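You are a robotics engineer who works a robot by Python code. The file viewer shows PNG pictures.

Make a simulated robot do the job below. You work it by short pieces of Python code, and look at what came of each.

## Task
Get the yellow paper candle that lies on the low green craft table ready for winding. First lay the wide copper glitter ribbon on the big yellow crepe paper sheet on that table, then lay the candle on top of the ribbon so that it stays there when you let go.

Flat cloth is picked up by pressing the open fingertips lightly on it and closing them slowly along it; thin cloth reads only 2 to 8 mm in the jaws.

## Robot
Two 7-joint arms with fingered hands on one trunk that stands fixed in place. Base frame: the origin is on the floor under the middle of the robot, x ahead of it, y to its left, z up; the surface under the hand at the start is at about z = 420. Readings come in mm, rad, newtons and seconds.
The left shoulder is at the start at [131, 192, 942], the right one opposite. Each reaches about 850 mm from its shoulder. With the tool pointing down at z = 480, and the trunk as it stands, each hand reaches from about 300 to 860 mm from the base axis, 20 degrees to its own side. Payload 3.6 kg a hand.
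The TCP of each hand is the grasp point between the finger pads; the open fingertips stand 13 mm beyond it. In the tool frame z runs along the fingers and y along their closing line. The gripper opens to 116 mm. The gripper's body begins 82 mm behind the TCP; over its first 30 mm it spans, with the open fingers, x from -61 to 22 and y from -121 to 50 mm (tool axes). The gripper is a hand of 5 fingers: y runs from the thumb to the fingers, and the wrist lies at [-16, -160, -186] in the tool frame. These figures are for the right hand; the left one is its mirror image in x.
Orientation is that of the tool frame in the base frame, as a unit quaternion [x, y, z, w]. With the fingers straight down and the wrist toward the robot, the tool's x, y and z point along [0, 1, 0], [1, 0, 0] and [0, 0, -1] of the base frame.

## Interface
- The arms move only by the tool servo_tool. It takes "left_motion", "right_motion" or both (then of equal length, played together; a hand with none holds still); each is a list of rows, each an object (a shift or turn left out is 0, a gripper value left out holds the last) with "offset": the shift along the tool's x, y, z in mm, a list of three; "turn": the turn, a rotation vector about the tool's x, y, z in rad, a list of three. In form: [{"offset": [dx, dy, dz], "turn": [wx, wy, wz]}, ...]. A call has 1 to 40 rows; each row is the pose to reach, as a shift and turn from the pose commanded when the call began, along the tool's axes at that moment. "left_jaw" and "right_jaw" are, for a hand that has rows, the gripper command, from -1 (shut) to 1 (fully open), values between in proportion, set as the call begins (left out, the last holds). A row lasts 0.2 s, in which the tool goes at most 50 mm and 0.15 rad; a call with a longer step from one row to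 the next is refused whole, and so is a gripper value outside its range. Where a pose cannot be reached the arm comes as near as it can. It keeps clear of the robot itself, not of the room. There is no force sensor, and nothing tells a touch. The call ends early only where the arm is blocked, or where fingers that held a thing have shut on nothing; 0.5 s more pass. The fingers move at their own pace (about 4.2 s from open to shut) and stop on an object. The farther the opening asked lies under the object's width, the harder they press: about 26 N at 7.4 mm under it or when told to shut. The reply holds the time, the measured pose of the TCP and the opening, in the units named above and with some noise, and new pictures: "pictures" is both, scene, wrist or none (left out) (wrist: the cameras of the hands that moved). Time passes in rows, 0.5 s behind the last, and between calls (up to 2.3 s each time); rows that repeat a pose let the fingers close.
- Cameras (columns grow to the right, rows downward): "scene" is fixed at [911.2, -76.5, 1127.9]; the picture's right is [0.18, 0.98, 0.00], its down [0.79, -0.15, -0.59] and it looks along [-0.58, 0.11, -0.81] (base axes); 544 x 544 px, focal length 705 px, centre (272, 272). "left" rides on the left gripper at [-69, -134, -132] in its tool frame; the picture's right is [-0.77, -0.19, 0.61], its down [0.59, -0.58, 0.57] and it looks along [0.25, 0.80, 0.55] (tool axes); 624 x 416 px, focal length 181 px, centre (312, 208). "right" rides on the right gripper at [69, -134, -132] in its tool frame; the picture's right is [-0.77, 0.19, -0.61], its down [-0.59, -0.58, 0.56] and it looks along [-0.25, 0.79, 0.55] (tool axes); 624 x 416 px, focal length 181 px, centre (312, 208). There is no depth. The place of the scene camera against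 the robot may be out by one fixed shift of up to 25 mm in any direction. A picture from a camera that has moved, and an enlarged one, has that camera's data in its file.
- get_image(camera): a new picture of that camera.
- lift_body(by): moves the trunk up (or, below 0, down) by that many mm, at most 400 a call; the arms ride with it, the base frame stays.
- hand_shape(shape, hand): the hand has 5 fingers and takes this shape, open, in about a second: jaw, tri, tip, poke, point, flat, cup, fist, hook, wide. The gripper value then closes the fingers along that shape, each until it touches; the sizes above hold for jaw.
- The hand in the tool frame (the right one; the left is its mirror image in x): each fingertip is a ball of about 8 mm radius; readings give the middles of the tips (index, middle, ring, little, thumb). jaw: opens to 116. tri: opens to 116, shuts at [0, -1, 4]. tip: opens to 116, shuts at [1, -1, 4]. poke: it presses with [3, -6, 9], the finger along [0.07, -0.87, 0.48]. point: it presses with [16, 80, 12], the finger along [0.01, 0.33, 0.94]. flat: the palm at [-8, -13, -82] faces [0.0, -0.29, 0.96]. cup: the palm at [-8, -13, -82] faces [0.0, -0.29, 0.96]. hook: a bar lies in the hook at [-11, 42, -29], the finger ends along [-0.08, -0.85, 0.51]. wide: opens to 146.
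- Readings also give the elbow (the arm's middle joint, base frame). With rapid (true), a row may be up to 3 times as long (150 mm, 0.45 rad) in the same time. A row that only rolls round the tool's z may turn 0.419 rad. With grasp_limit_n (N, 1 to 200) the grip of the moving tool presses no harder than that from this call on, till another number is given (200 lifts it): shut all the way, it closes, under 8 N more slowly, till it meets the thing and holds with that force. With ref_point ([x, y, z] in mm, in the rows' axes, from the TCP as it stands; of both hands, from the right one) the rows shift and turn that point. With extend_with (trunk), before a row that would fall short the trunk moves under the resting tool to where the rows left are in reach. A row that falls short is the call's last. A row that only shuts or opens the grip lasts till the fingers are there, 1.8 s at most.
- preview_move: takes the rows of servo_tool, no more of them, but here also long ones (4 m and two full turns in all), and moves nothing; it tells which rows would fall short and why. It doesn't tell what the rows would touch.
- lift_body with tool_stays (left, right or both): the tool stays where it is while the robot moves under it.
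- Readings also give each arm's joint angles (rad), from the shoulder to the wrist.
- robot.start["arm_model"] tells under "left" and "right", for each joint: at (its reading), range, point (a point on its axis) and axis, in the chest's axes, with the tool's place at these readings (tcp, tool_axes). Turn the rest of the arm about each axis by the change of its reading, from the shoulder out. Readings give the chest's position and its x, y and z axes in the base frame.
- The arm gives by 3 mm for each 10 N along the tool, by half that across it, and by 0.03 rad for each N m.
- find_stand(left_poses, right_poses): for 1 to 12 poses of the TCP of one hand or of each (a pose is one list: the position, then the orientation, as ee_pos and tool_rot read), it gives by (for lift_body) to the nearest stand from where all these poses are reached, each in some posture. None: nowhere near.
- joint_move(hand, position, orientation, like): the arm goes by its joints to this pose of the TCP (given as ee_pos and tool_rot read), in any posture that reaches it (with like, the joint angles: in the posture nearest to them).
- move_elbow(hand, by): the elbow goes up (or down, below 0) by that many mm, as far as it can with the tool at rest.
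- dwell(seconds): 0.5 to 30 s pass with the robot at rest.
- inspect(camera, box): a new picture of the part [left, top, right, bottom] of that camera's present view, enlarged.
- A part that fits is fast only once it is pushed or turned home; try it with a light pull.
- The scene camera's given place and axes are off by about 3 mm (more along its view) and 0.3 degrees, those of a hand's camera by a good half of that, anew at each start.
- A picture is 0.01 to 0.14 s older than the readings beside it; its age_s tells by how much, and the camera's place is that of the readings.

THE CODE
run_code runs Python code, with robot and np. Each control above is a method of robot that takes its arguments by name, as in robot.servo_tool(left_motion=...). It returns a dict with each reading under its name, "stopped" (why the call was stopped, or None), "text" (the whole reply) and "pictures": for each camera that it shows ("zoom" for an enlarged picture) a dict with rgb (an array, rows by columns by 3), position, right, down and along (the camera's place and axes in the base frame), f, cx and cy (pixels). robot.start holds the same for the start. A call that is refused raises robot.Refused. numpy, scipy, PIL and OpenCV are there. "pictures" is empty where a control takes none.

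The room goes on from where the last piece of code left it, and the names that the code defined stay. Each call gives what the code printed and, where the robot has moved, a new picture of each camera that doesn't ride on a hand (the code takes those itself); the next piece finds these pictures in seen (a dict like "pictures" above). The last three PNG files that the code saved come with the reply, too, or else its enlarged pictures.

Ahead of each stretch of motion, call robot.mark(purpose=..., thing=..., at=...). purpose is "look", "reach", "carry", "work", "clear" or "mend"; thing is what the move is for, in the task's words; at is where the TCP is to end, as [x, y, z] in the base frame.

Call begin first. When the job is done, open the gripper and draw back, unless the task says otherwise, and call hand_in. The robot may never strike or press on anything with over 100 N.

Request:
begin()

```text
The code runs in /workdir/runs/start0.
time_s: 0.0
left_ee_pos: [567.3, 192.4, 609.5]
left_tool_rot: [0.707, 0.707, 0.0, -0.001]
left_width: 115.8
left_shape: jaw
left_fingertips: [[-9.1, 66.4, 5.2], [9.7, 65.2, 4.9], [27.6, 66.0, -0.3], [43.7, 65.1, -19.9], [0.4, -67.0, 3.9]]
left_joint angles: [0.374, 0.361, -0.023, 2.248, 0.136, -1.405, 0.319]
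left_elbow: [169.4, 292.2, 647.2]
right_ee_pos: [557.4, -217.7, 606.9]
right_tool_rot: [0.707, 0.707, -0.001, 0.001]
right_width: 115.8
right_shape: jaw
right_fingertips: [[9.1, 66.3, 5.1], [-9.9, 65.5, 4.8], [-27.7, 66.4, 0.4], [-43.9, 66.0, -19.8], [0.2, -66.5, 3.0]]
right_joint angles: [0.463, 1.089, -0.436, 2.272, 0.276, -1.183, 1.054]
right_elbow: [205.0, -450.4, 782.3]
trunk travel left (down, up): [-143.0, 620.0]
chest position: [104.5, -0.6, 950.2]
chest axes: [[0.9368, -0.0002, -0.3499], [0.0002, 1.0, 0.0001], [0.3499, -0.0002, 0.9368]]
at 0 s; pictures: scene
```

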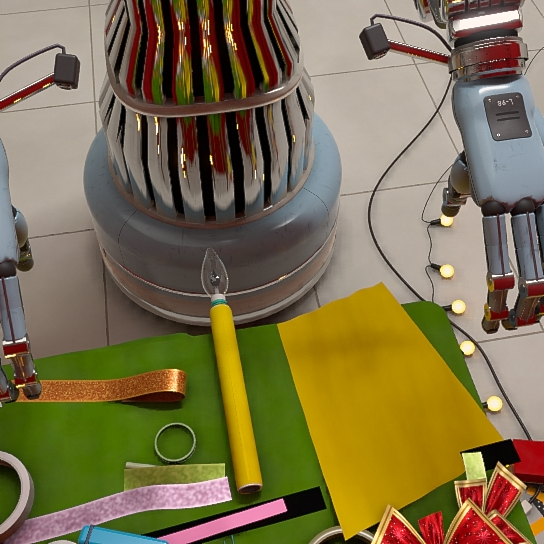

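```python
from PIL import Image
import json
def save(p,name,scale=1):
    im=Image.fromarray(np.asarray(p['rgb']).astype(np.uint8))
    if scale!=1: im=im.resize((int(im.width*scale),int(im.height*scale)),Image.LANCZOS)
    im.save(name)
print(robot.start.keys())
print(robot.start['arm_model'])
P={}
for c in ['scene','left','right']:
    r=robot.get_image(camera=c)
    p=r['pictures'][c]; P[c]=p
    print(c,{k:v for k,v in p.items() if k!='rgb'})
    save(p,c+'0.png',2)
```

```text
dict_keys(['stopped', 'text', 'time_s', 'left_ee_pos', 'left_tool_rot', 'left_width', 'left_shape', 'left_fingertips', 'left_joint angles', 'left_elbow', 'right_ee_pos', 'right_tool_rot', 'right_width', 'right_shape', 'right_fingertips', 'right_joint angles', 'right_elbow', 'trunk travel left (down, up)', 'chest position', 'chest axes', 'pictures', 'arm_model'])
{'left': {'at': [0.3742, 0.36163, -0.02199, 2.24798, 0.13544, -1.40534, 0.3187], 'range': [[-1.15192, 2.96706], [-0.40143, 2.56563], [-2.56563, 2.56563], [0.03491, 2.51327], [-2.86234, 2.86234], [-2.00713, 2.00713], [-3.00197, 3.00197]], 'point': [[19.6, 124.7, 0.0], [27.0, 192.3, 1.3], [61.1, 223.5, -80.0], [168.0, 292.5, -259.9], [239.1, 269.3, -198.7], [336.4, 208.7, -39.8], [387.5, 208.7, -60.0]], 'axis': [[0.0001, -0.9554, -0.2954], [0.9307, -0.108, 0.3495], [-0.3651, -0.3333, 0.8692], [0.0021, -0.934, -0.3573], [-0.4967, 0.3091, -0.811], [-0.1151, -0.9496, -0.2914], [-0.9303, 0.0002, 0.3668]], 'slides': [False, False, False, False, False, False, False], 'tcp': [551.6, 192.5, -158.4], 'tool_axes': [[0.0002, 1.0, 0.0], [0.9368, -0.0002, 0.3499], [0.3499, -0.0001, -0.9368]]}, 'right': {'at': [0.46199, 1.08821, -0.43581, 2.27242, 0.27629, -1.18368, 1.05383], 'range': [[-1.15192, 2.96706], [-0.40143, 2.56563], [-2.56563, 2.56563], [0.03491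, 2.51327], [-2.86234, 2.86234], [-2.00713, 2.00713], [-3.00197, 3.00197]], 'point': [[19.6, -124.5, 0.0], [28.6, -191.9, 2.1], [58.0, -272.8, -34.7], [154.2, -452.0, -119.4], [226.8, -390.9, -101.0], [328.4, -233.1, -44.9], [379.6, -233.1, -65.1]], 'axis': [[-0.0001, -0.9553, 0.2956], [-0.895, -0.1317, -0.4262], [0.3144, -0.864, -0.3932], [0.091, -0.3849, 0.9185], [0.5188, 0.8056, 0.2862], [0.3195, -0.4932, 0.8091], [0.9301, 0.0001, -0.3672]], 'slides': [False, False, False, False, False, False, False], 'tcp': [543.5, -216.9, -163.6], 'tool_axes': [[-0.0006, 1.0, -0.001], [0.9369, 0.0009, 0.3495], [0.3495, -0.0008, -0.9369]]}}
scene {'position': array([ 911.2,  -76.5, 1127.9]), 'right': array([0.1809, 0.9835, 0.    ]), 'down': array([ 0.7921, -0.1457, -0.5927]), 'along': array([-0.5829,  0.1072, -0.8054]), 'f': 705.1, 'cx': 272.0, 'cy': 272.0, 'age_s': 0.119}
left {'position': array([432.2, 122.8, 740.5]), 'right': array([-0.1867, -0.7703, -0.6097]), 'down': array([-0.5786,  0.5878, -0.5655]), 'along': array([ 0.794 ,  0.2472, -0.5554]), 'f': 181.2, 'cx': 312.0, 'cy': 208.0, 'age_s': 0.107}
right {'position': array([ 424.5, -148.5,  739.5]), 'right': array([ 0.1874, -0.7694,  0.6107]), 'down': array([-0.5765, -0.5895, -0.5658]), 'along': array([ 0.7954, -0.2461, -0.5541]), 'f': 181.2, 'cx': 312.0, 'cy': 208.0, 'age_s': 0.104}
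at 0 s; pictures: scene0.png, left0.png, right0.png
```

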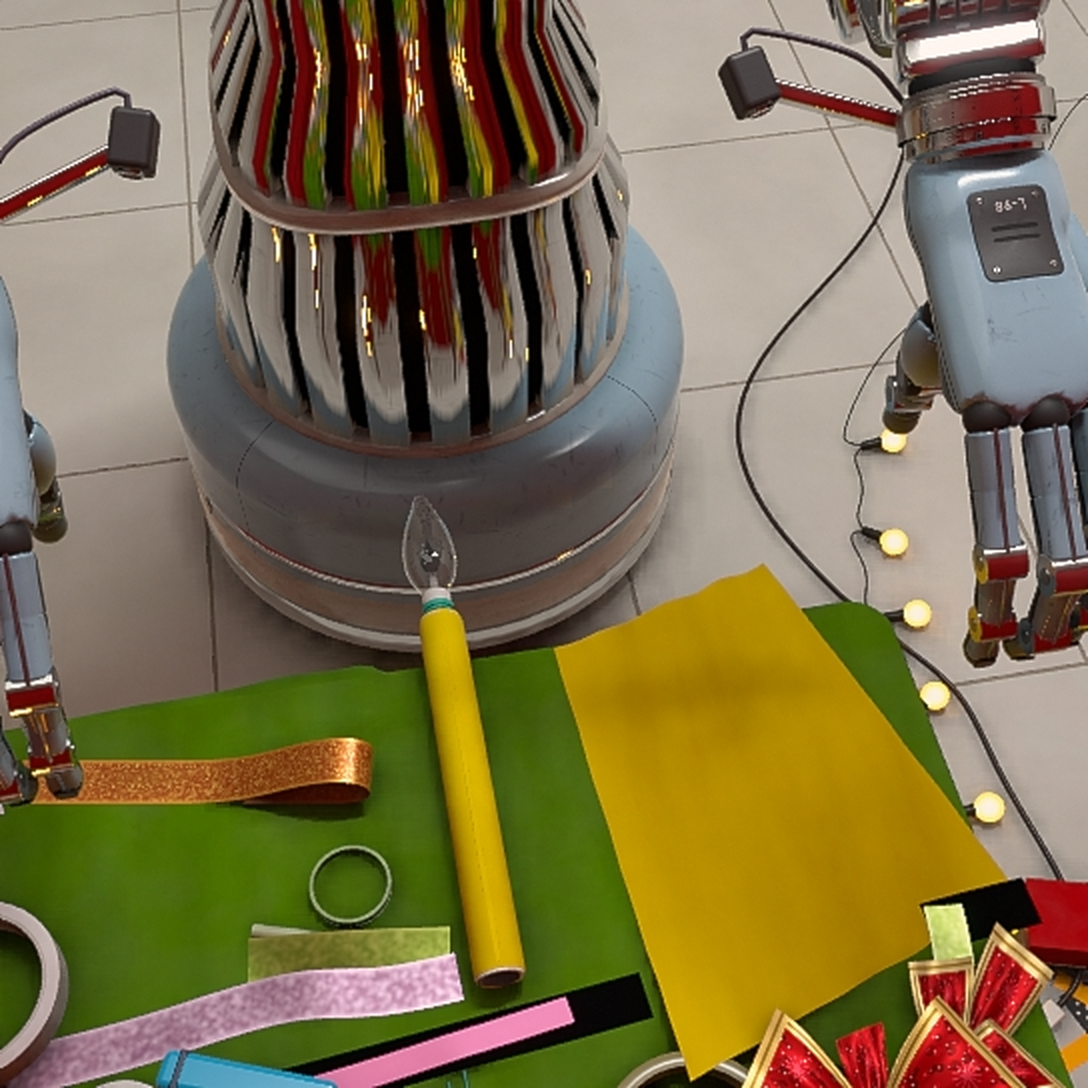

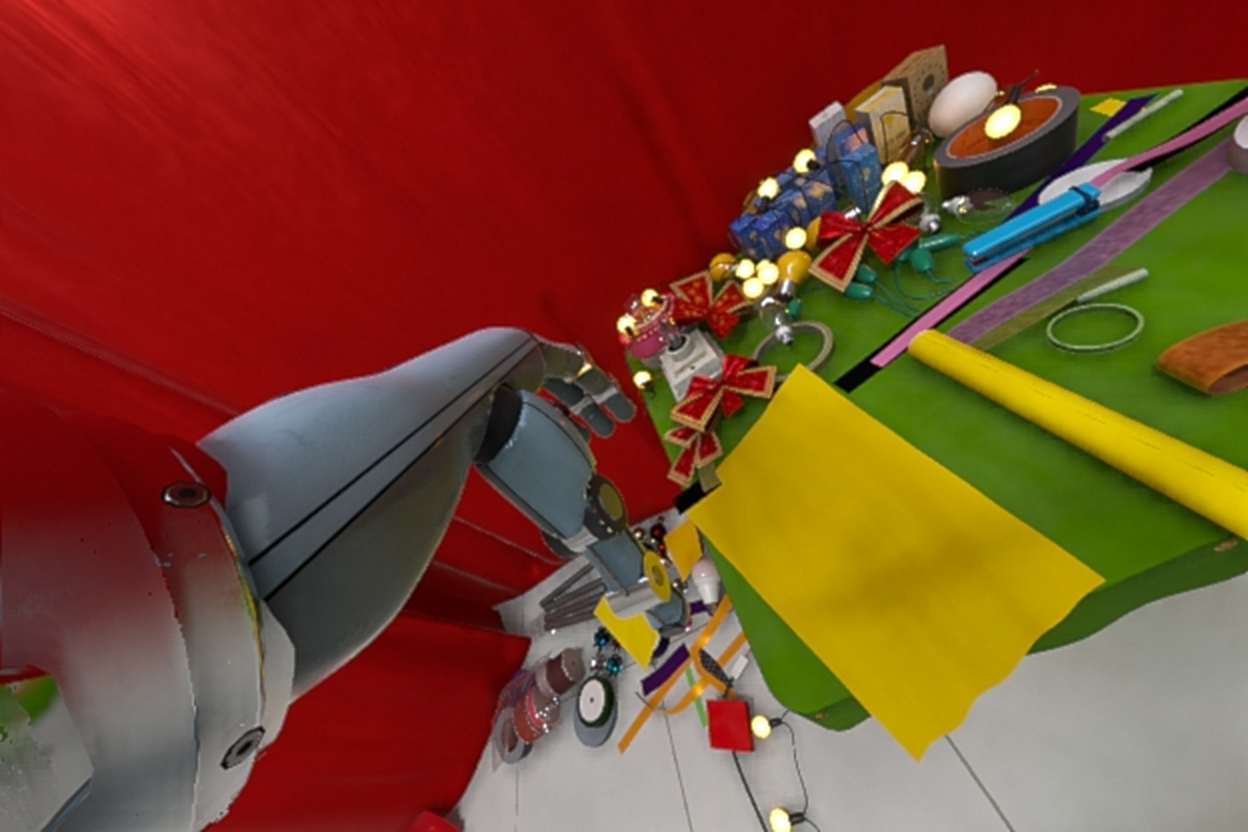

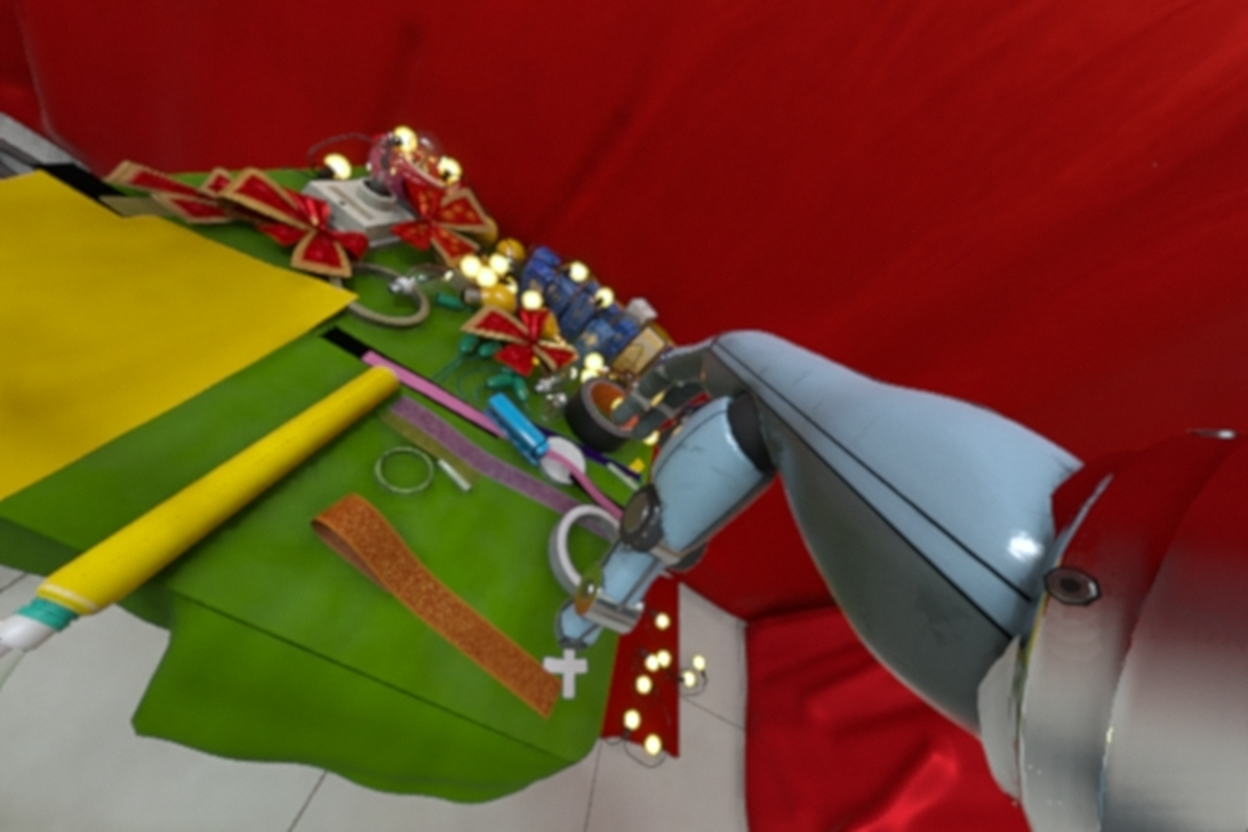

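```python
Z={}
def zoom(cam,box,name):
    r=robot.inspect(camera=cam,box=box)
    p=r['pictures']['zoom']; Z[name]=p
    print(name,p['rgb'].shape,{k:v for k,v in p.items() if k!='rgb'})
    save(p,name+'.png')
    return p
zoom('scene',[0,320,200,470],'zs_rib')
zoom('right',[140,230,300,370],'zr_rib')
zoom('left',[544,130,624,210],'zl_rib')
```

```text
zs_rib (544, 544, 3) {'position': array([ 911.2,  -76.5, 1127.9]), 'right': array([0.1809, 0.9835, 0.    ]), 'down': array([ 0.7921, -0.1457, -0.5927]), 'along': array([-0.5829,  0.1072, -0.8054]), 'f': 1917.8, 'cx': 739.8, 'cy': -62.6, 'age_s': 0.119}
zr_rib (416, 624, 3) {'position': array([ 424.5, -148.5,  739.5]), 'right': array([ 0.1874, -0.7694,  0.6107]), 'down': array([-0.5765, -0.5895, -0.5658]), 'along': array([ 0.7954, -0.2461, -0.5541]), 'f': 538.5, 'cx': 585.4, 'cy': -65.4, 'age_s': 0.104}
zl_rib (416, 624, 3) {'position': array([432.2, 122.8, 740.5]), 'right': array([-0.1867, -0.7703, -0.6097]), 'down': array([-0.5786,  0.5878, -0.5655]), 'along': array([ 0.794 ,  0.2472, -0.5554]), 'f': 942.4, 'cx': -998.4, 'cy': 405.6, 'age_s': 0.107}
at 0 s; pictures: zs_rib.png, zr_rib.png, zl_rib.png
```

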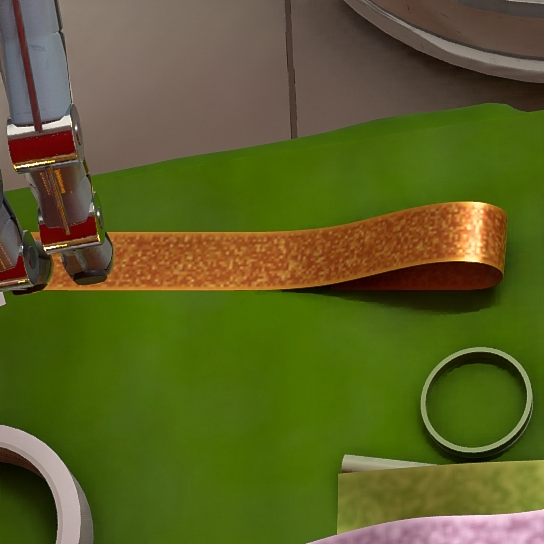

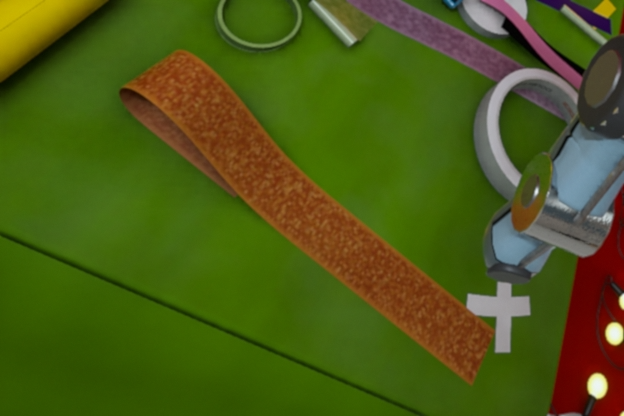

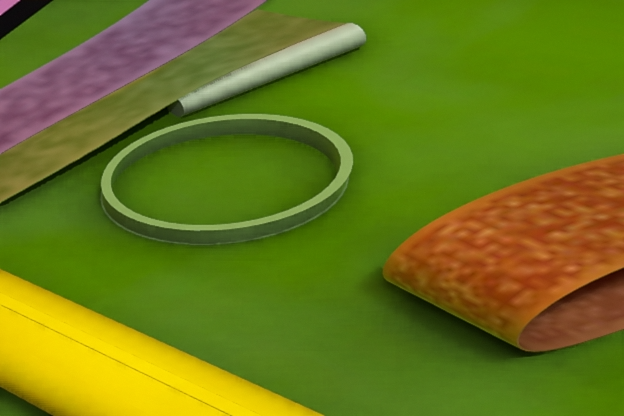

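```python
def ray(p,u,v):
    d=np.array(p['along'])+np.array(p['right'])*(u-p['cx'])/p['f']+np.array(p['down'])*(v-p['cy'])/p['f']
    return np.array(p['position'],float),d/np.linalg.norm(d)
def onz(p,u,v,z):
    o,d=ray(p,u,v); return o+d*(z-o[2])/d[2]
def proj(p,X):
    d=np.array(X,float)-np.array(p['position'])
    w=d@np.array(p['along'])
    return np.array([p['cx']+p['f']*(d@np.array(p['right']))/w,p['cy']+p['f']*(d@np.array(p['down']))/w]).T
def tri(obs):
    A=np.zeros((3,3));b=np.zeros(3);R=[]
    for p,u,v in obs:
        o,d=ray(p,u,v);M=np.eye(3)-np.outer(d,d);A+=M;b+=M@o;R.append((o,M))
    X=np.linalg.solve(A,b)
    return X,[round(float(np.linalg.norm(M@(X-o))),1) for o,M in R]
np.set_printoptions(precision=1,suppress=True)
S,L,R_=P['scene'],P['left'],P['right']
F={'A':((692,1080),(801,364),(358,296)),'ring':((350,885),(1095,326),(404,469)),'B':((555,648),(1104,580),None),'C':((764,563),(921,760),None),
'blk':((639,973),(835,383),(319,336)),'pink':((567,996),(871,361),(361,358))}
for k,(s,l,r) in F.items():
    if r: print(k,'LR',tri([(L,l[0]/2,l[1]/2),(R_,r[0]/2,r[1]/2)]),'SR',tri([(S,s[0]/2,s[1]/2),(R_,r[0]/2,r[1]/2)]))
    print(k,'SL',tri([(S,s[0]/2,s[1]/2),(L,l[0]/2,l[1]/2)]))
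zoom('scene',[110,380,374,544],'zs_mid')
zoom('right',[140,130,270,260],'zr_mid')
zoom('left',[380,110,600,220],'zl_mid')
```

```text
A LR (array([736.4,  40.1, 440.8]), [0.6, 0.6]) SR (array([734.1,  32.2, 442.8]), [6.0, 6.0])
A SL (array([737.3,  33.3, 438.4]), [6.4, 6.4])
ring LR (array([ 608.7, -107.2,  431.2]), [1.3, 1.3]) SR (array([ 606. , -115.3,  435.7]), [7.6, 7.6])
ring SL (array([ 609.1, -117.2,  428.4]), [7.3, 7.3])
B SL (array([483.8,  16.6, 426.1]), [8.4, 8.4])
C SL (array([448.2, 150.3, 433.8]), [6.2, 6.2])
blk LR (array([689.5,  31.2, 427.2]), [9.1, 9.1]) SR (array([675.7,  19.9, 430.8]), [5.4, 5.4])
blk SL (array([685.3,  23.8, 441.5]), [11.0, 11.0])
pink LR (array([692.2,  -6.1, 426.1]), [6.1, 6.1]) SR (array([680.8, -16.9, 431.5]), [6.4, 6.4])
pink SL (array([688.6, -13.6, 435.5]), [10.5, 10.5])
zs_mid (544, 544, 3) {'position': array([ 911.2,  -76.5, 1127.9]), 'right': array([0.2, 1. , 0. ]), 'down': array([ 0.8, -0.1, -0.6]), 'along': array([-0.6,  0.1, -0.8]), 'f': 1452.9, 'cx': 333.8, 'cy': -16.5, 'age_s': 0.119}
zr_mid (416, 624, 3) {'position': array([ 424.5, -148.5,  739.5]), 'right': array([ 0.2, -0.8,  0.6]), 'down': array([-0.6, -0.6, -0.6]), 'along': array([ 0.8, -0.2, -0.6]), 'f': 579.9, 'cx': 654.4, 'cy': 249.6, 'age_s': 0.104}
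zl_mid (416, 624, 3) {'position': array([432.2, 122.8, 740.5]), 'right': array([-0.2, -0.8, -0.6]), 'down': array([-0.6,  0.6, -0.6]), 'along': array([ 0.8,  0.2, -0.6]), 'f': 514.0, 'cx': -192.9, 'cy': 330.0, 'age_s': 0.107}
at 0 s; pictures: zs_mid.png, zr_mid.png, zl_mid.png
```

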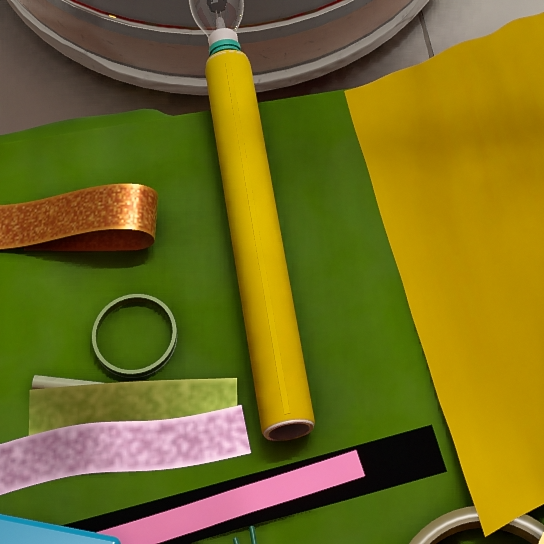

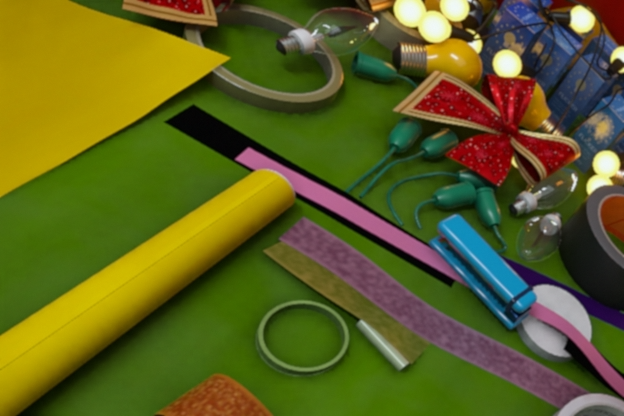

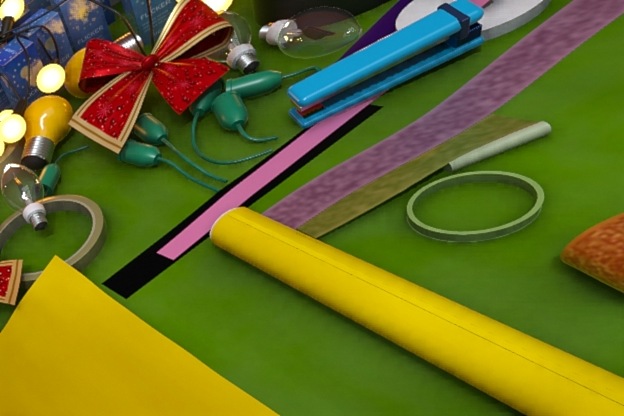

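```python
from scipy.optimize import least_squares
from scipy.spatial.transform import Rotation as Rot
zs,zr,zl=Z['zs_mid'],Z['zr_mid'],Z['zl_mid']
obs={'bn':[('s',zs,431,425),('r',zr,164,121),('l',zl,126,298)],
'bf':[('s',zs,446,472),('r',zr,195,104),('l',zl,103,284)],
'pn':[('s',zs,357,449),('r',zr,234,159),('l',zl,173,260)],
'pf':[('s',zs,365,476),('r',zr,249,147),('l',zl,156,253)],
'A':[('s',zs,485,536),('r',zr,230,58),('l',zl,55,255)],
'ring':[('s',zs,134.5,334),('r',zr,303,335),('l',zl,475,203)],
'ol':[('s',zs,237,378),('r',zr,263,251)],
'pg1':[('s',zs,242,405),('r',zr,279,240)],
'pg2':[('s',zs,251,453),('r',zr,302,217)],
'B':[('s',zs,345,90),('l',L,552,290)],
'C':[('s',S,382,281.5),('l',L,460.5,380)],
}
for k,o in obs.items():
    oo=[x[1:] for x in o if x[0]!='s']
    if len(oo)==2: print(k,tri(oo))
def adj(p,t,w):
    q=dict(p);Rm=Rot.from_rotvec(w).as_matrix()
    q['position']=np.array(p['position'])+t
    for a in['right','down','along']: q[a]=Rm@np.array(p[a])
    return q
keys=list(obs)
def res(x):
    c={'s':(x[0:3],x[3:6]),'l':(x[6:9],x[9:12]),'r':(x[12:15],x[15:18])}
    out=[x[0:3]/15,x[3:6]/0.005,x[6:9]/1.7,x[9:12]/0.003,x[12:15]/1.7,x[15:18]/0.003]
    for i,k in enumerate(keys):
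        X=x[18+3*i:21+3*i]
        for n,p,u,v in obs[k]:
            out.append((proj(adj(p,*c[n]),X)-[u,v])/1.0)
    return np.concatenate(out)
x0=np.concatenate([np.zeros(18)]+[tri([x[1:] for x in obs[k]])[0] for k in keys])
sol=least_squares(res,x0,x_scale='jac');x=sol.x
print(sol.cost,x[:3],x[3:6]*1000,x[6:9],x[9:12]*1000,x[12:15],x[15:18]*1000)
for i,k in enumerate(keys): print(k,x[18+3*i:21+3*i])
CS=(x[0:3].copy(),x[3:6].copy());CL=(x[6:9].copy(),x[9:12].copy());CR=(x[12:15].copy(),x[15:18].copy())
```

```text
bn (array([680.1,  29.6, 426.1]), [1.6, 1.6])
bf (array([703.3,  31.2, 425.1]), [0.7, 0.7])
pn (array([685.8,  -8.4, 425.3]), [1.6, 1.6])
pf (array([699.8,  -6.7, 424.8]), [1.1, 1.1])
A (array([739.3,  40.7, 439.6]), [1.5, 1.5])
ring (array([ 609.1, -107.5,  430.4]), [1.2, 1.2])
7.93344450220249 [ 2.4 14.5 -3.4] [-0.3 -2.1 -0.3] [-0.8 -0.  -0.2] [0.6 1.4 0. ] [ 0.7 -0.2  0.3] [-0.1 -0.8 -0.9]
bn [680.9  29.4 424.9]
bf [704.2  31.2 424.1]
pn [686.   -8.6 424.8]
pf [699.5  -7.1 424.9]
A [740.2  40.5 438.5]
ring [ 609.6 -108.1  429.2]
ol [641.3 -60.8 427.2]
pg1 [654.6 -60.6 425.1]
pg2 [678.2 -59.  423.8]
B [486.1  23.8 427.3]
C [449.  158.2 426.9]
at 0 s; pictures: none, as the robot has not moved
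```

```python
import cv2
from PIL import ImageDraw
def A_(p,n): return adj(p,*{'s':CS,'l':CL,'r':CR}[n])
a=A_(Z['zr_rib'],'r');b=A_(Z['zs_rib'],'s');c=A_(Z['zl_rib'],'l')
for uv in [(471,384),(494,331),(240,197),(350,288),(290,163),(400,255)]: print('r',uv,onz(a,*uv,424))
for uv in [(120,232),(260,232),(120,290),(280,290),(480,290)]: print('s',uv,onz(b,*uv,424))
print('tip near',tri([(a,120,92),(c,519,340),(b,507,215)]))
print('tip far',tri([(a,181,50),(c,384,272),(b,505,272)]))
def ortho(p,z,xr=(380,800),yr=(-360,320),s=2,grid=True):
    xs=np.arange(xr[0],xr[1],1/s);ys=np.arange(yr[0],yr[1],1/s)
    X,Y=np.meshgrid(xs,ys,indexing='ij')
    pts=np.stack([X.ravel(),Y.ravel(),np.full(X.size,z)],1)
    uv=proj(p,pts).astype(np.float32)
    w=(pts-p['position'])@p['along'];uv[w<=0]=-100
    im=cv2.remap(np.asarray(p['rgb']).astype(np.uint8),uv[:,0].reshape(X.shape)-.5,uv[:,1].reshape(X.shape)-.5,cv2.INTER_CUBIC)
    im=Image.fromarray(im);d=ImageDraw.Draw(im)
    if grid:
        for gx in range(int(np.ceil(xr[0]/50))*50,xr[1],50):
            for gy in range(int(np.ceil(yr[0]/50))*50,yr[1],50):
                u,v=(gy-yr[0])*s,(gx-xr[0])*s
                d.line([u-4,v,u+4,v],fill='cyan');d.line([u,v-4,u,v+4],fill='cyan')
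            d.text((2,(gx-xr[0])*s),str(gx),fill='white')
        for gy in range(int(np.ceil(yr[0]/50))*50,yr[1],50): d.text(((gy-yr[0])*s,2),str(gy),fill='white')
    return im
ortho(A_(S,'s'),424).save('o_s.png');ortho(A_(R_,'r'),424).save('o_r.png');ortho(A_(L,'l'),424).save('o_l.png')
```

```text
r (471, 384) [ 500.3 -305.8  424. ]
r (494, 331) [ 525.1 -310.3  424. ]
r (240, 197) [ 527.4 -159.1  424. ]
r (350, 288) [ 514.2 -227.3  424. ]
r (290, 163) [ 550.8 -169.5  424. ]
r (400, 255) [ 536.7 -244.   424. ]
s (120, 232) [ 509.5 -243.9  424. ]
s (260, 232) [ 519.8 -187.9  424. ]
s (120, 290) [ 535.7 -243.8  424. ]
s (280, 290) [ 547.3 -181.   424. ]
s (480, 290) [ 561.7 -102.5  424. ]
tip near (array([538.4, -87.7, 436.6]), [1.1, 1.3, 1.1])
tip far (array([564.7, -92. , 438.2]), [3.0, 1.9, 1.8])
at 0 s; pictures: o_s.png, o_r.png, o_l.png
```

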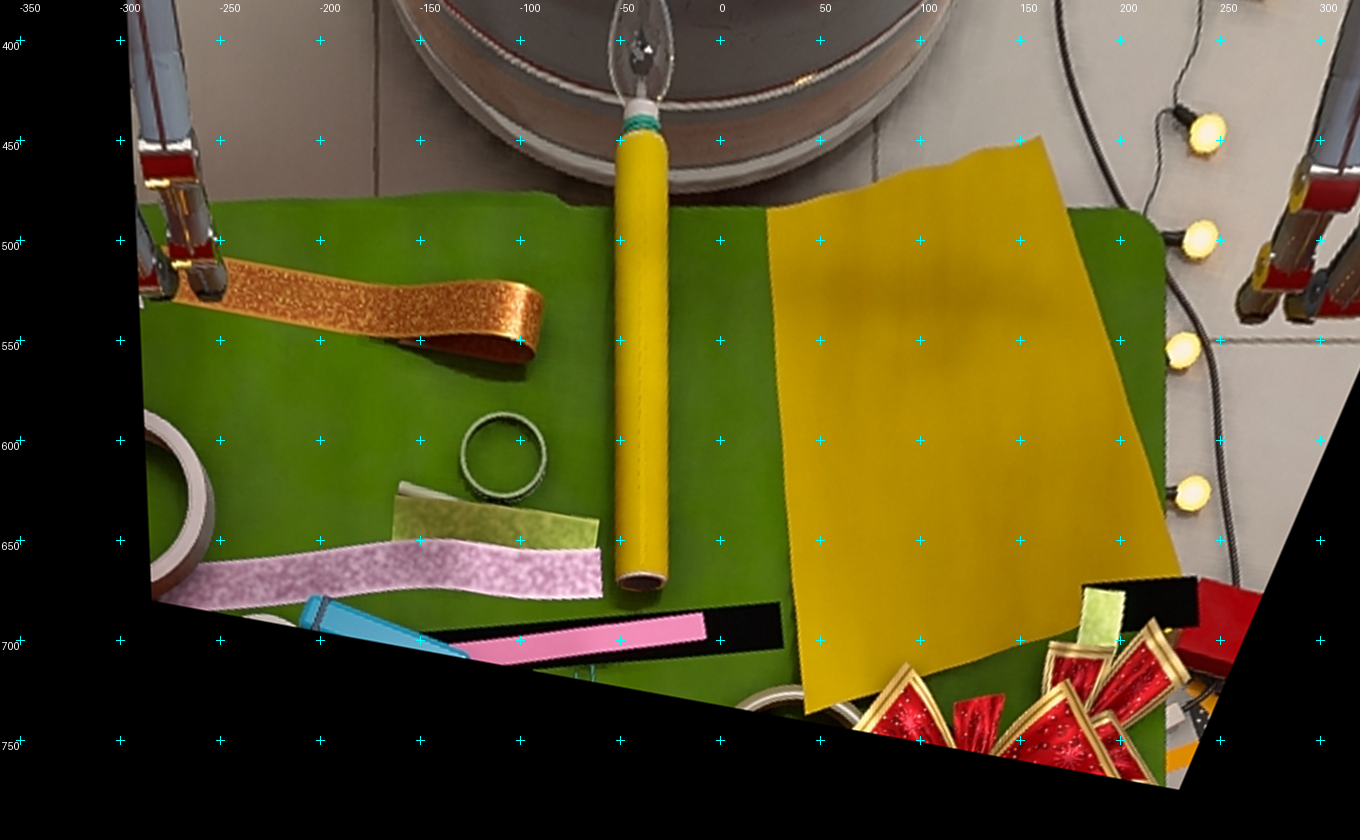

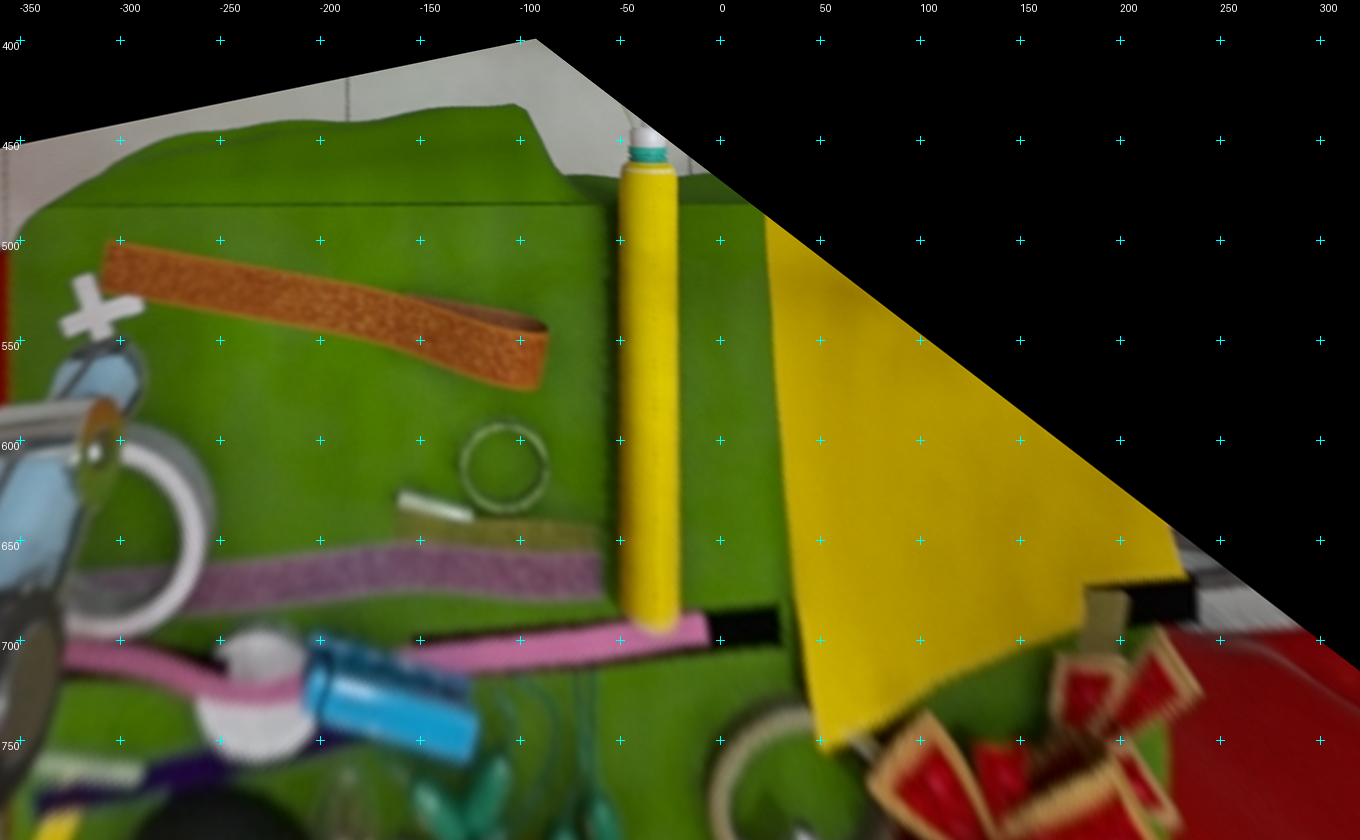

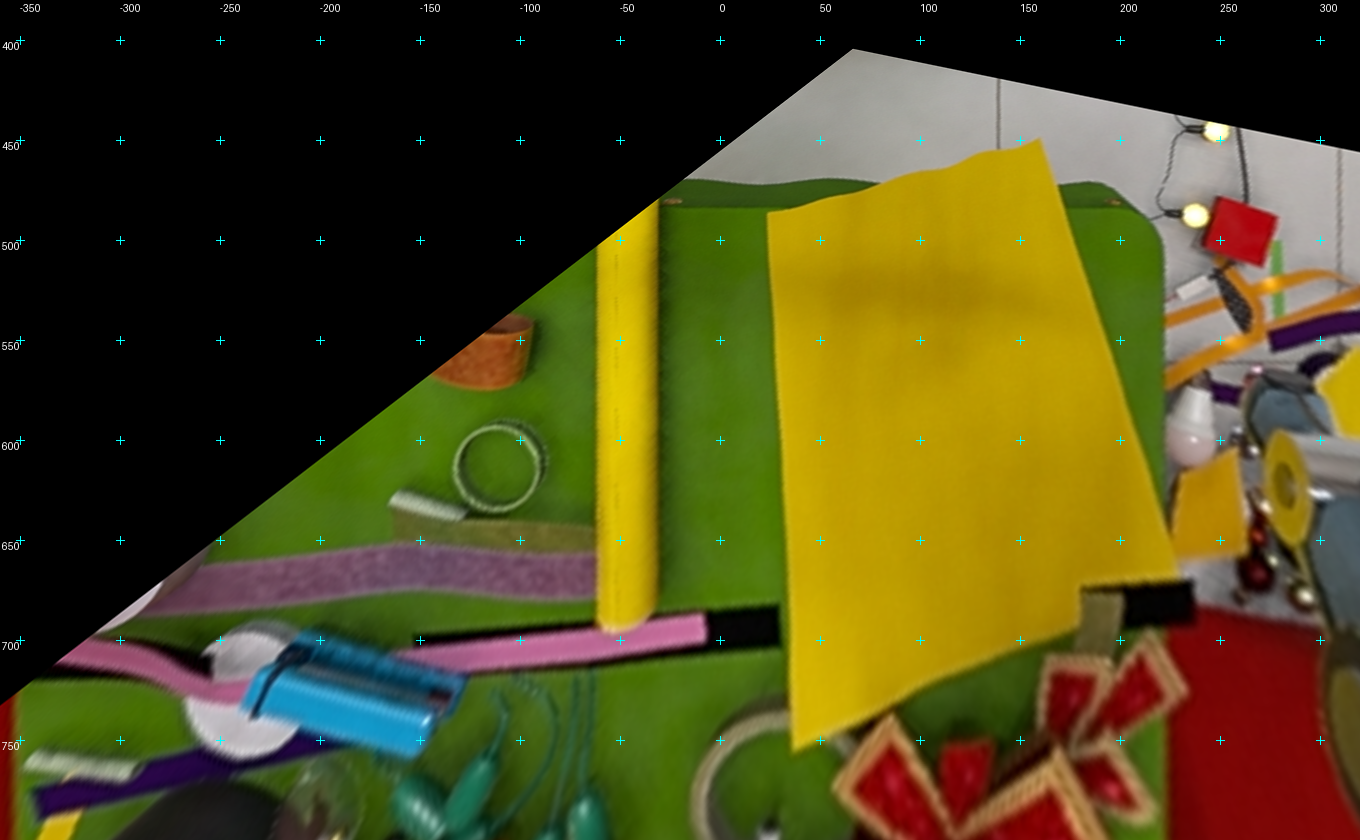

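```python
zoom('scene',[100,340,192,432],'zs_loop')
zoom('right',[140,235,230,305],'zr_loop')
zoom('left',[330,170,570,390],'zl_sheet')
for n in ['zs_loop','zr_loop','zl_sheet']: save(Z[n],n+'.png',2)
```

```text
zs_loop (544, 544, 3) {'position': array([ 911.2,  -76.5, 1127.9]), 'right': array([0.2, 1. , 0. ]), 'down': array([ 0.8, -0.1, -0.6]), 'along': array([-0.6,  0.1, -0.8]), 'f': 4169.1, 'cx': 1017.0, 'cy': -402.1, 'age_s': 0.119}
zr_loop (416, 624, 3) {'position': array([ 424.5, -148.5,  739.5]), 'right': array([ 0.2, -0.8,  0.6]), 'down': array([-0.6, -0.6, -0.6]), 'along': array([ 0.8, -0.2, -0.6]), 'f': 1077.0, 'cx': 1066.7, 'cy': -160.5, 'age_s': 0.104}
zl_sheet (416, 624, 3) {'position': array([432.2, 122.8, 740.5]), 'right': array([-0.2, -0.8, -0.6]), 'down': array([-0.6,  0.6, -0.6]), 'along': array([ 0.8,  0.2, -0.6]), 'f': 342.7, 'cx': 51.1, 'cy': 71.9, 'age_s': 0.107}
at 0 s; pictures: zs_loop.png, zr_loop.png, zl_sheet.png
```

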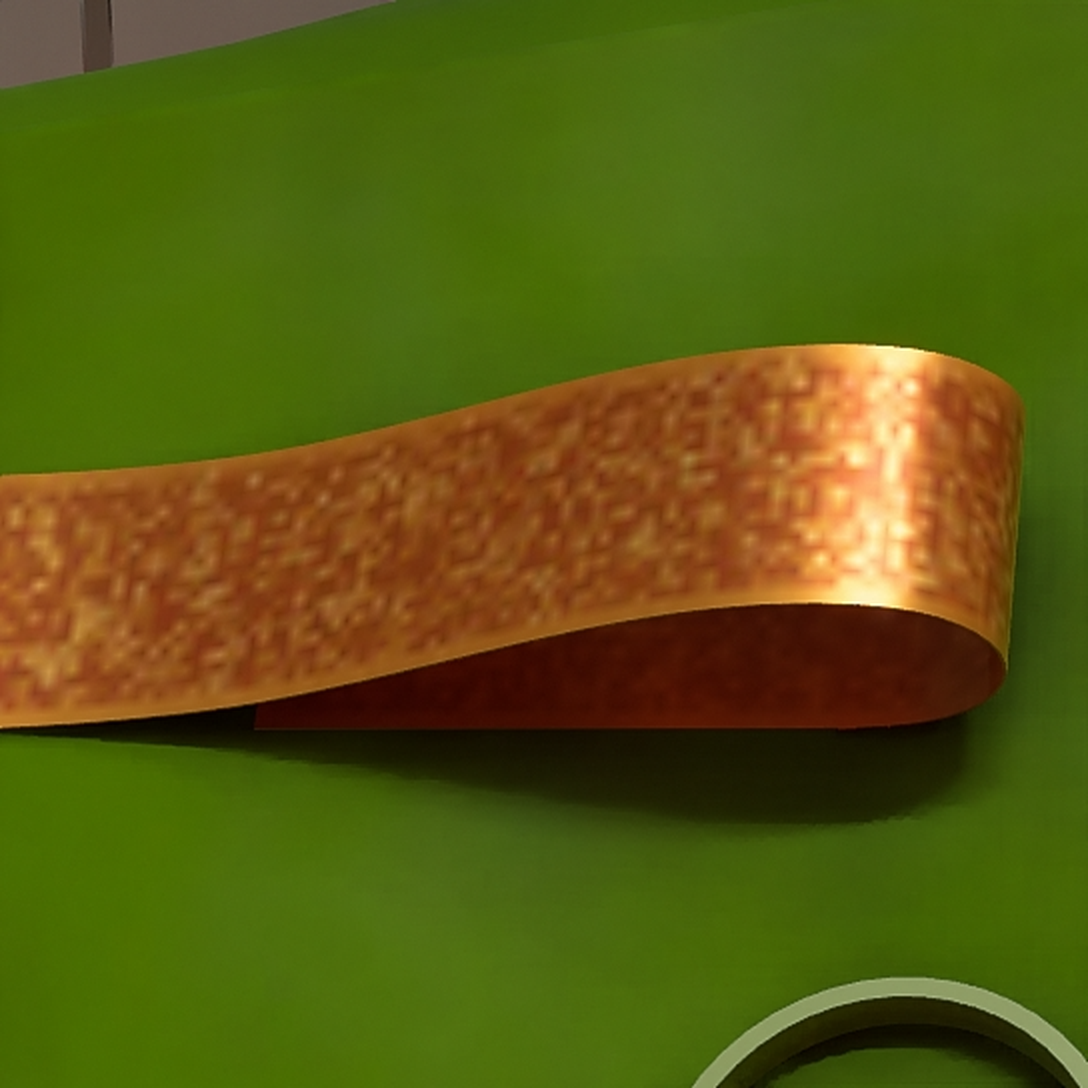

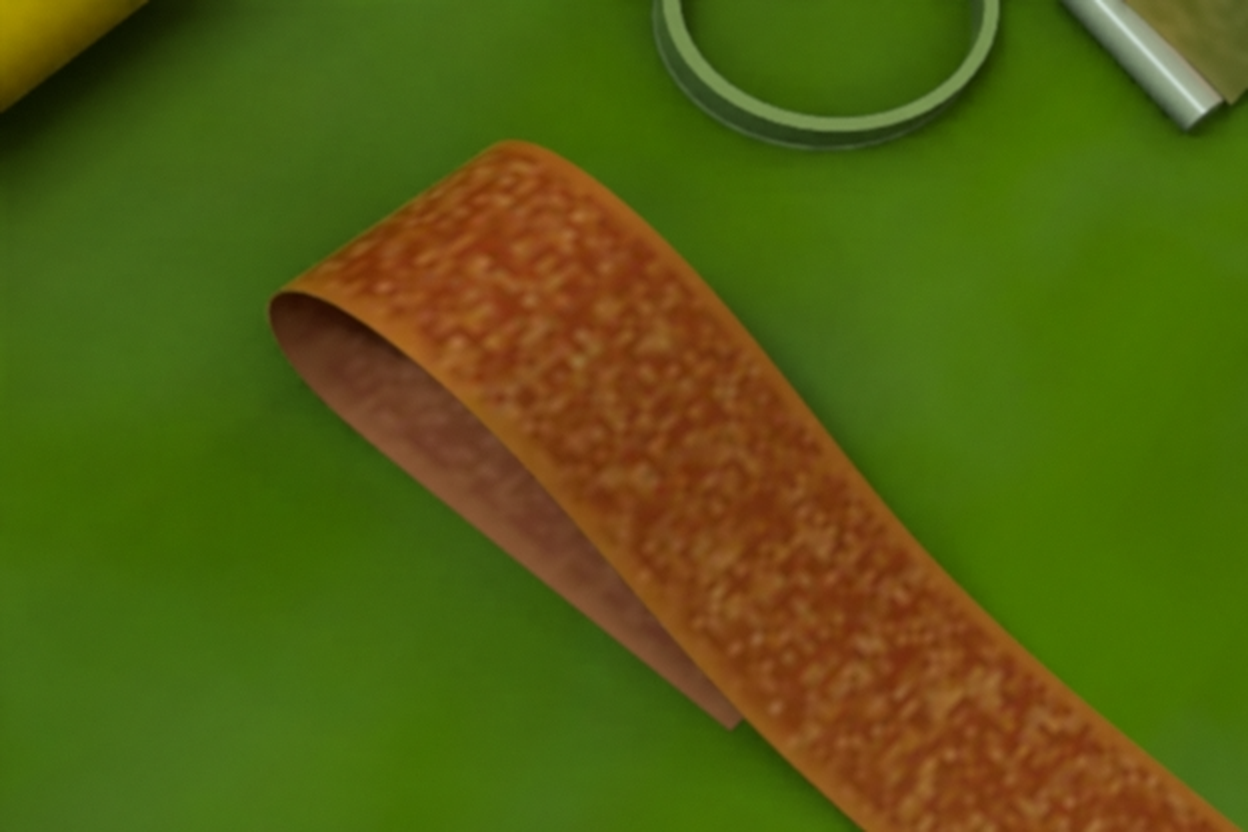

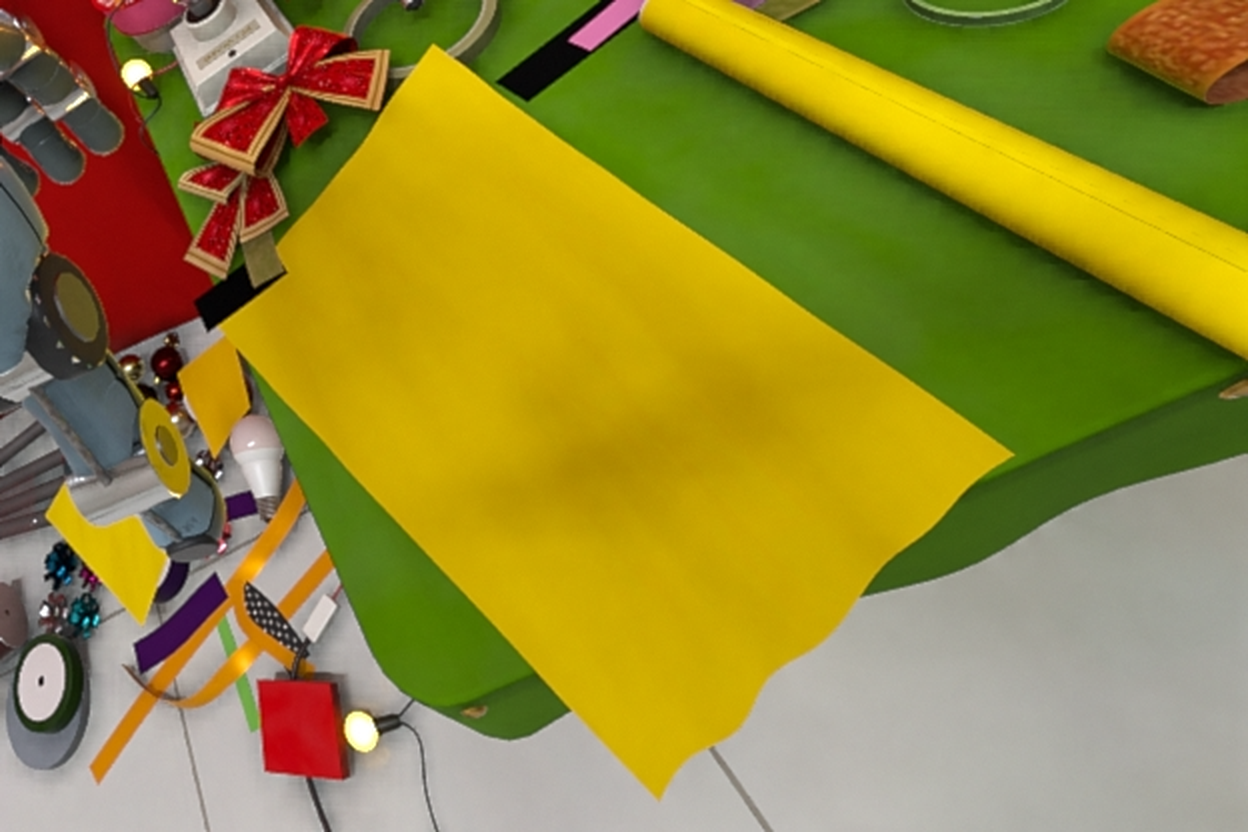

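```python
a=A_(Z['zr_loop'],'r');b=A_(Z['zs_loop'],'s')
for z in (420,422,424,426):
    n1=onz(a,731/2,728/2,z); n2=onz(a,400/2,460/2,z); f1=onz(b,255/2,729/2,z); f2=onz(b,830/2,730/2,z); n0=onz(b,0,476/2,z+.5);f0=onz(b,0,727/2,z+.5)
    print(z,n1,n2,f1,f2,'w',np.linalg.norm(n1-f1),np.linalg.norm(n0-f0), np.degrees(np.arctan2(*(f2-f1)[:2])),np.degrees(np.arctan2(*(n2-n1)[:2])))
z=424
f1=onz(b,255/2,729/2,z); f2=onz(b,830/2,730/2,z)
e=(f2-f1)/np.linalg.norm(f2-f1); n=np.array([e[1],-e[0],0])
def onplane(p,u,v,X0,n):
    o,d=ray(p,u,v);return o+d*((X0-o)@n)/(d@n)
for uv in [(0,727),(130,720),(255,705),(400,671),(500,648),(600,626),(700,610),(820,602),(930,614),(1005,665),(960,710)]:
    print(uv,onplane(b,uv[0]/2,uv[1]/2,f1,n))
# candle from silhouettes
def sil(p,uvs):
    return [ray(p,*uv) for uv in uvs]
rs=sil(A_(Z['zs_mid'],'s'),[(207,70),(251,66),(260,425),(313,420)])+sil(A_(Z['zl_sheet'],'l'),[(655/2,32/2),(1248/2,360/2),(1248/2,236/2),(800/2,32/2)])+sil(A_(Z['zr_mid'],'r'),[(0,335),(18,414),(250,173),(292,206)])
def rc(q):
    p0=np.array([450,q[0],q[2]]);p1=np.array([680,q[1],q[2]]);ax=(p1-p0)/np.linalg.norm(p1-p0)
    return [abs((o-p0)@np.cross(ax,d))/np.linalg.norm(np.cross(ax,d))-q[3] for o,d in rs]
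s=least_squares(rc,[-39,-39,437,13]);print(s.x,s.fun)
zc=s.x[2]
print('end',onz(A_(Z['zs_mid'],'s'),288,430,zc),'neck',onz(A_(Z['zs_mid'],'s'),227,58,zc),'bulb tip',onz(A_(S,'s'),421/2,497/2,zc))
def Rt(psi):
    c,s=np.cos(np.radians(psi)),np.sin(np.radians(psi))
    return np.array([[-s,c,0],[c,s,0],[0,0,-1.]]).T
def Q(psi): return Rot.from_matrix(Rt(psi)).as_quat().tolist()
for nm,pos,psi in [('pick',[544,-135,438],-10),('pl60',[535,135,440],60),('pl45',[560,155,440],45),('pl0',[600,170,440],0),('c',[555,-39,440],90),('cp',[600,100,442],90),('cp2',[600,100,442],100)]:
    print(nm,robot.find_stand(right_poses=[pos+Q(psi)])['text'])
for nm,pos,psi in [('c',[555,-39,440],-90),('cp',[600,100,442],-80)]:
    print('L',nm,robot.find_stand(left_poses=[pos+Q(psi)])['text'])
```

```text
420 [ 527.8 -157.2  420. ] [ 536.9 -108.   420. ] [ 548.9 -161.7  420. ] [ 558.6 -109.5  420. ] w 21.536432211775526 26.06621027656695 10.54291674725653 10.495692574976779
422 [ 527.2 -157.1  422. ] [ 536.2 -108.3  422. ] [ 549.9 -161.4  422. ] [ 559.6 -109.3  422. ] w 23.1359956256116 25.992154121289396 10.542916747256612 10.49569257497679
424 [ 526.5 -157.1  424. ] [ 535.5 -108.5  424. ] [ 550.9 -161.1  424. ] [ 560.6 -109.2  424. ] w 24.747954398810297 25.91809796601195 10.542916747256466 10.4956925749768
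426 [ 525.9 -157.   426. ] [ 534.8 -108.8  426. ] [ 552.  -160.8  426. ] [ 561.6 -109.1  426. ] w 26.370035502900212 25.8440418107344 10.54291674725643 10.49569257497681
(0, 727) [ 546.7 -184.1  424.3]
(130, 720) [ 548.9 -172.1  425.8]
(255, 705) [ 551.1 -160.3  429. ]
(400, 671) [ 553.7 -146.2  435.9]
(500, 648) [ 555.5 -136.6  440.6]
(600, 626) [ 557.3 -127.1  445. ]
(700, 610) [ 559.  -117.9  448.2]
(820, 602) [ 561.  -107.1  449.8]
(930, 614) [562.7 -97.7 447.5]
(1005, 665) [563.8 -92.1 437.4]
(960, 710) [562.9 -97.1 428.2]
[-39.5 -40.2 435.9  12.8] [-0.7 -0.2  0.  -0.2 -0.6 -0.  -0.3 -0.3 -0.1  1.   1.1  0.3]
end [674.6 -40.2 435.9] neck [458.  -39.5 435.9] bulb tip [368.2 -39.  435.9]
pick by: 0.0
pl60 by: -100.0
pl45 by: -100.0
pl0 by: 0.0
c by: -100.0
cp by: -100.0
cp2 by: -100.0
L c by: -100.0
L cp by: -100.0
at 0 s; pictures: scene
```

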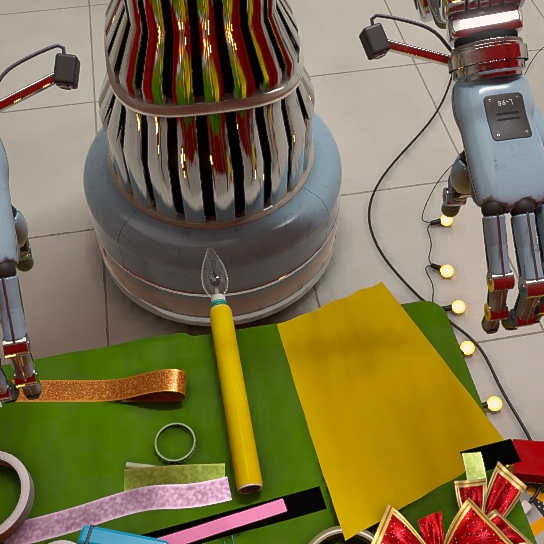

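```python
AM=robot.start['arm_model'];ST=robot.start
def fk(h,q,st=None,pts=False):
    st=st or ST;m=AM[h];T=np.eye(4);PP=[]
    for i in range(7):
        ax=np.array(m['axis'][i]);p=np.array(m['point'][i]);PP.append((T@np.r_[p,1])[:3])
        Rm=Rot.from_rotvec(ax/np.linalg.norm(ax)*(q[i]-m['at'][i])).as_matrix()
        Ti=np.eye(4);Ti[:3,:3]=Rm;Ti[:3,3]=p-Rm@p;T=T@Ti
    C=np.array(st['chest axes']).T;c=np.array(st['chest position'])
    pos=C@(T@np.r_[m['tcp'],1])[:3]+c;Rm=C@T[:3,:3]@np.array(m['tool_axes']).T
    if pts: return pos,Rm,[C@p+c for p in PP]
    return pos,Rm
def ik(h,pos,Rm,q0=None,st=None):
    m=AM[h];rg=np.array(m['range']);q0=np.array(m['at'] if q0 is None else q0)
    def f(q):
        p,Rr=fk(h,q,st);return np.r_[p-pos,200*Rot.from_matrix(Rr@Rm.T).as_rotvec(),0.3*(q-q0)]
    s=least_squares(f,np.clip(q0,rg[:,0]+.03,rg[:,1]-.03),bounds=(rg[:,0]+.02,rg[:,1]-.02))
    return s.x,np.linalg.norm(s.fun[:6])
np.set_printoptions(precision=2,suppress=True)
print(fk('right',AM['right']['at'],pts=True))
for h,nm,pos,psi in [('right','pick',[544,-135,438],-10),('right','pl60',[535,135,440],60),('right','pl45',[540,140,440],45),('right','pl30',[560,155,440],30),('right','pl0',[600,170,440],0),('right','pl-30',[620,165,440],-30),('right','pl-45',[625,165,440],-45),('right','c',[555,-39,440],90),('right','cp',[600,100,442],90),('right','cp',[580,100,442],60),('left','c',[555,-39,440],-90),('left','cp',[600,100,442],-80)]:
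    print(h,nm,*ik(h,np.array(pos),Rt(psi)))
def rows_to(p0,R0,poses):
    return [{'offset':(R0.T@(np.array(p,float)-p0)).tolist(),'turn':Rot.from_matrix(R0.T@Rm).as_rotvec().tolist()} for p,Rm in poses]
p0=np.array(ST['right_ee_pos']);R0=Rot.from_quat(ST['right_tool_rot']).as_matrix()
print(robot.preview_move(right_motion=rows_to(p0,R0,[([544,-135,438],Rt(-10)),([544,-135,490],Rt(-10)),([535,100,470],Rt(60)),([535,135,440],Rt(60))]))['text'])
print(robot.preview_move(right_motion=rows_to(p0,R0,[([555,-39,490],Rt(90)),([555,-39,440],Rt(90)),([590,100,442],Rt(90))]))['text'])
```

```text
(array([ 556.36, -217.58,  606.75]), array([[-0.,  1., -0.],
       [ 1.,  0., -0.],
       [-0., -0., -1.]]), [array([ 122.84, -125.1 ,  943.33]), array([ 131.99, -192.51,  942.14]), array([ 146.64, -273.4 ,  897.37]), array([ 207.09, -452.61,  784.35]), array([ 281.55, -391.53,  776.19]), array([ 396.39, -233.76,  793.21]), array([ 437.28, -233.76,  756.37])])
right pick [ 0.46  0.59 -0.74  1.84 -0.32 -1.15  1.27] 0.0008166057542623828
right pl60 [ 1.01  0.46 -1.19  1.43  0.57 -0.5   0.27] 0.0021936522475954176
right pl45 [ 0.87  0.34 -1.04  1.48  0.17 -0.7   0.58] 0.0008683065425778167
right pl30 [ 0.85  0.19 -0.99  1.39 -0.11 -0.85  0.85] 0.0008770939539961821
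right pl0 [ 0.99 -0.1  -0.97  0.99 -0.38 -1.13  1.38] 0.0021300342769704395
right pl-30 [ 1.42 -0.38 -1.57  0.27  0.39 -1.19  1.99] 14.25930701402274
right pl-45 [ 1.46 -0.38 -1.57  0.27  0.51 -1.27  2.13] 39.52632578309271
right c [ 0.78  0.4  -0.3   1.14  1.32 -1.26 -1.45] 0.003545184940641832
right cp [ 1.08  0.1  -0.28  0.68  1.17 -1.12 -1.49] 0.006624382136028418
right cp [ 1.03  0.49 -1.11  1.32  0.89 -0.45 -0.06] 0.0038557688498530025
left c [ 0.8   0.1  -0.06  1.11  0.96 -1.35 -1.45] 0.0025648656055233146
left cp [ 0.81  0.27  0.16  1.01  1.02 -1.41 -1.55] 0.0029944814298709446
every row is in reach
right fingertips at the last pose, as now bent (base frame): [[560.0, 198.0, 435.0], [576.0, 188.0, 435.0], [592.0, 179.0, 440.0], [605.0, 171.0, 460.0], [501.0, 78.0, 436.0]]
every row is in reach
right fingertips at the last pose, as now bent (base frame): [[580.0, 167.0, 437.0], [599.0, 167.0, 437.0], [617.0, 167.0, 442.0], [633.0, 167.0, 462.0], [589.0, 34.0, 438.0]]
at 0 s; pictures: scene
```

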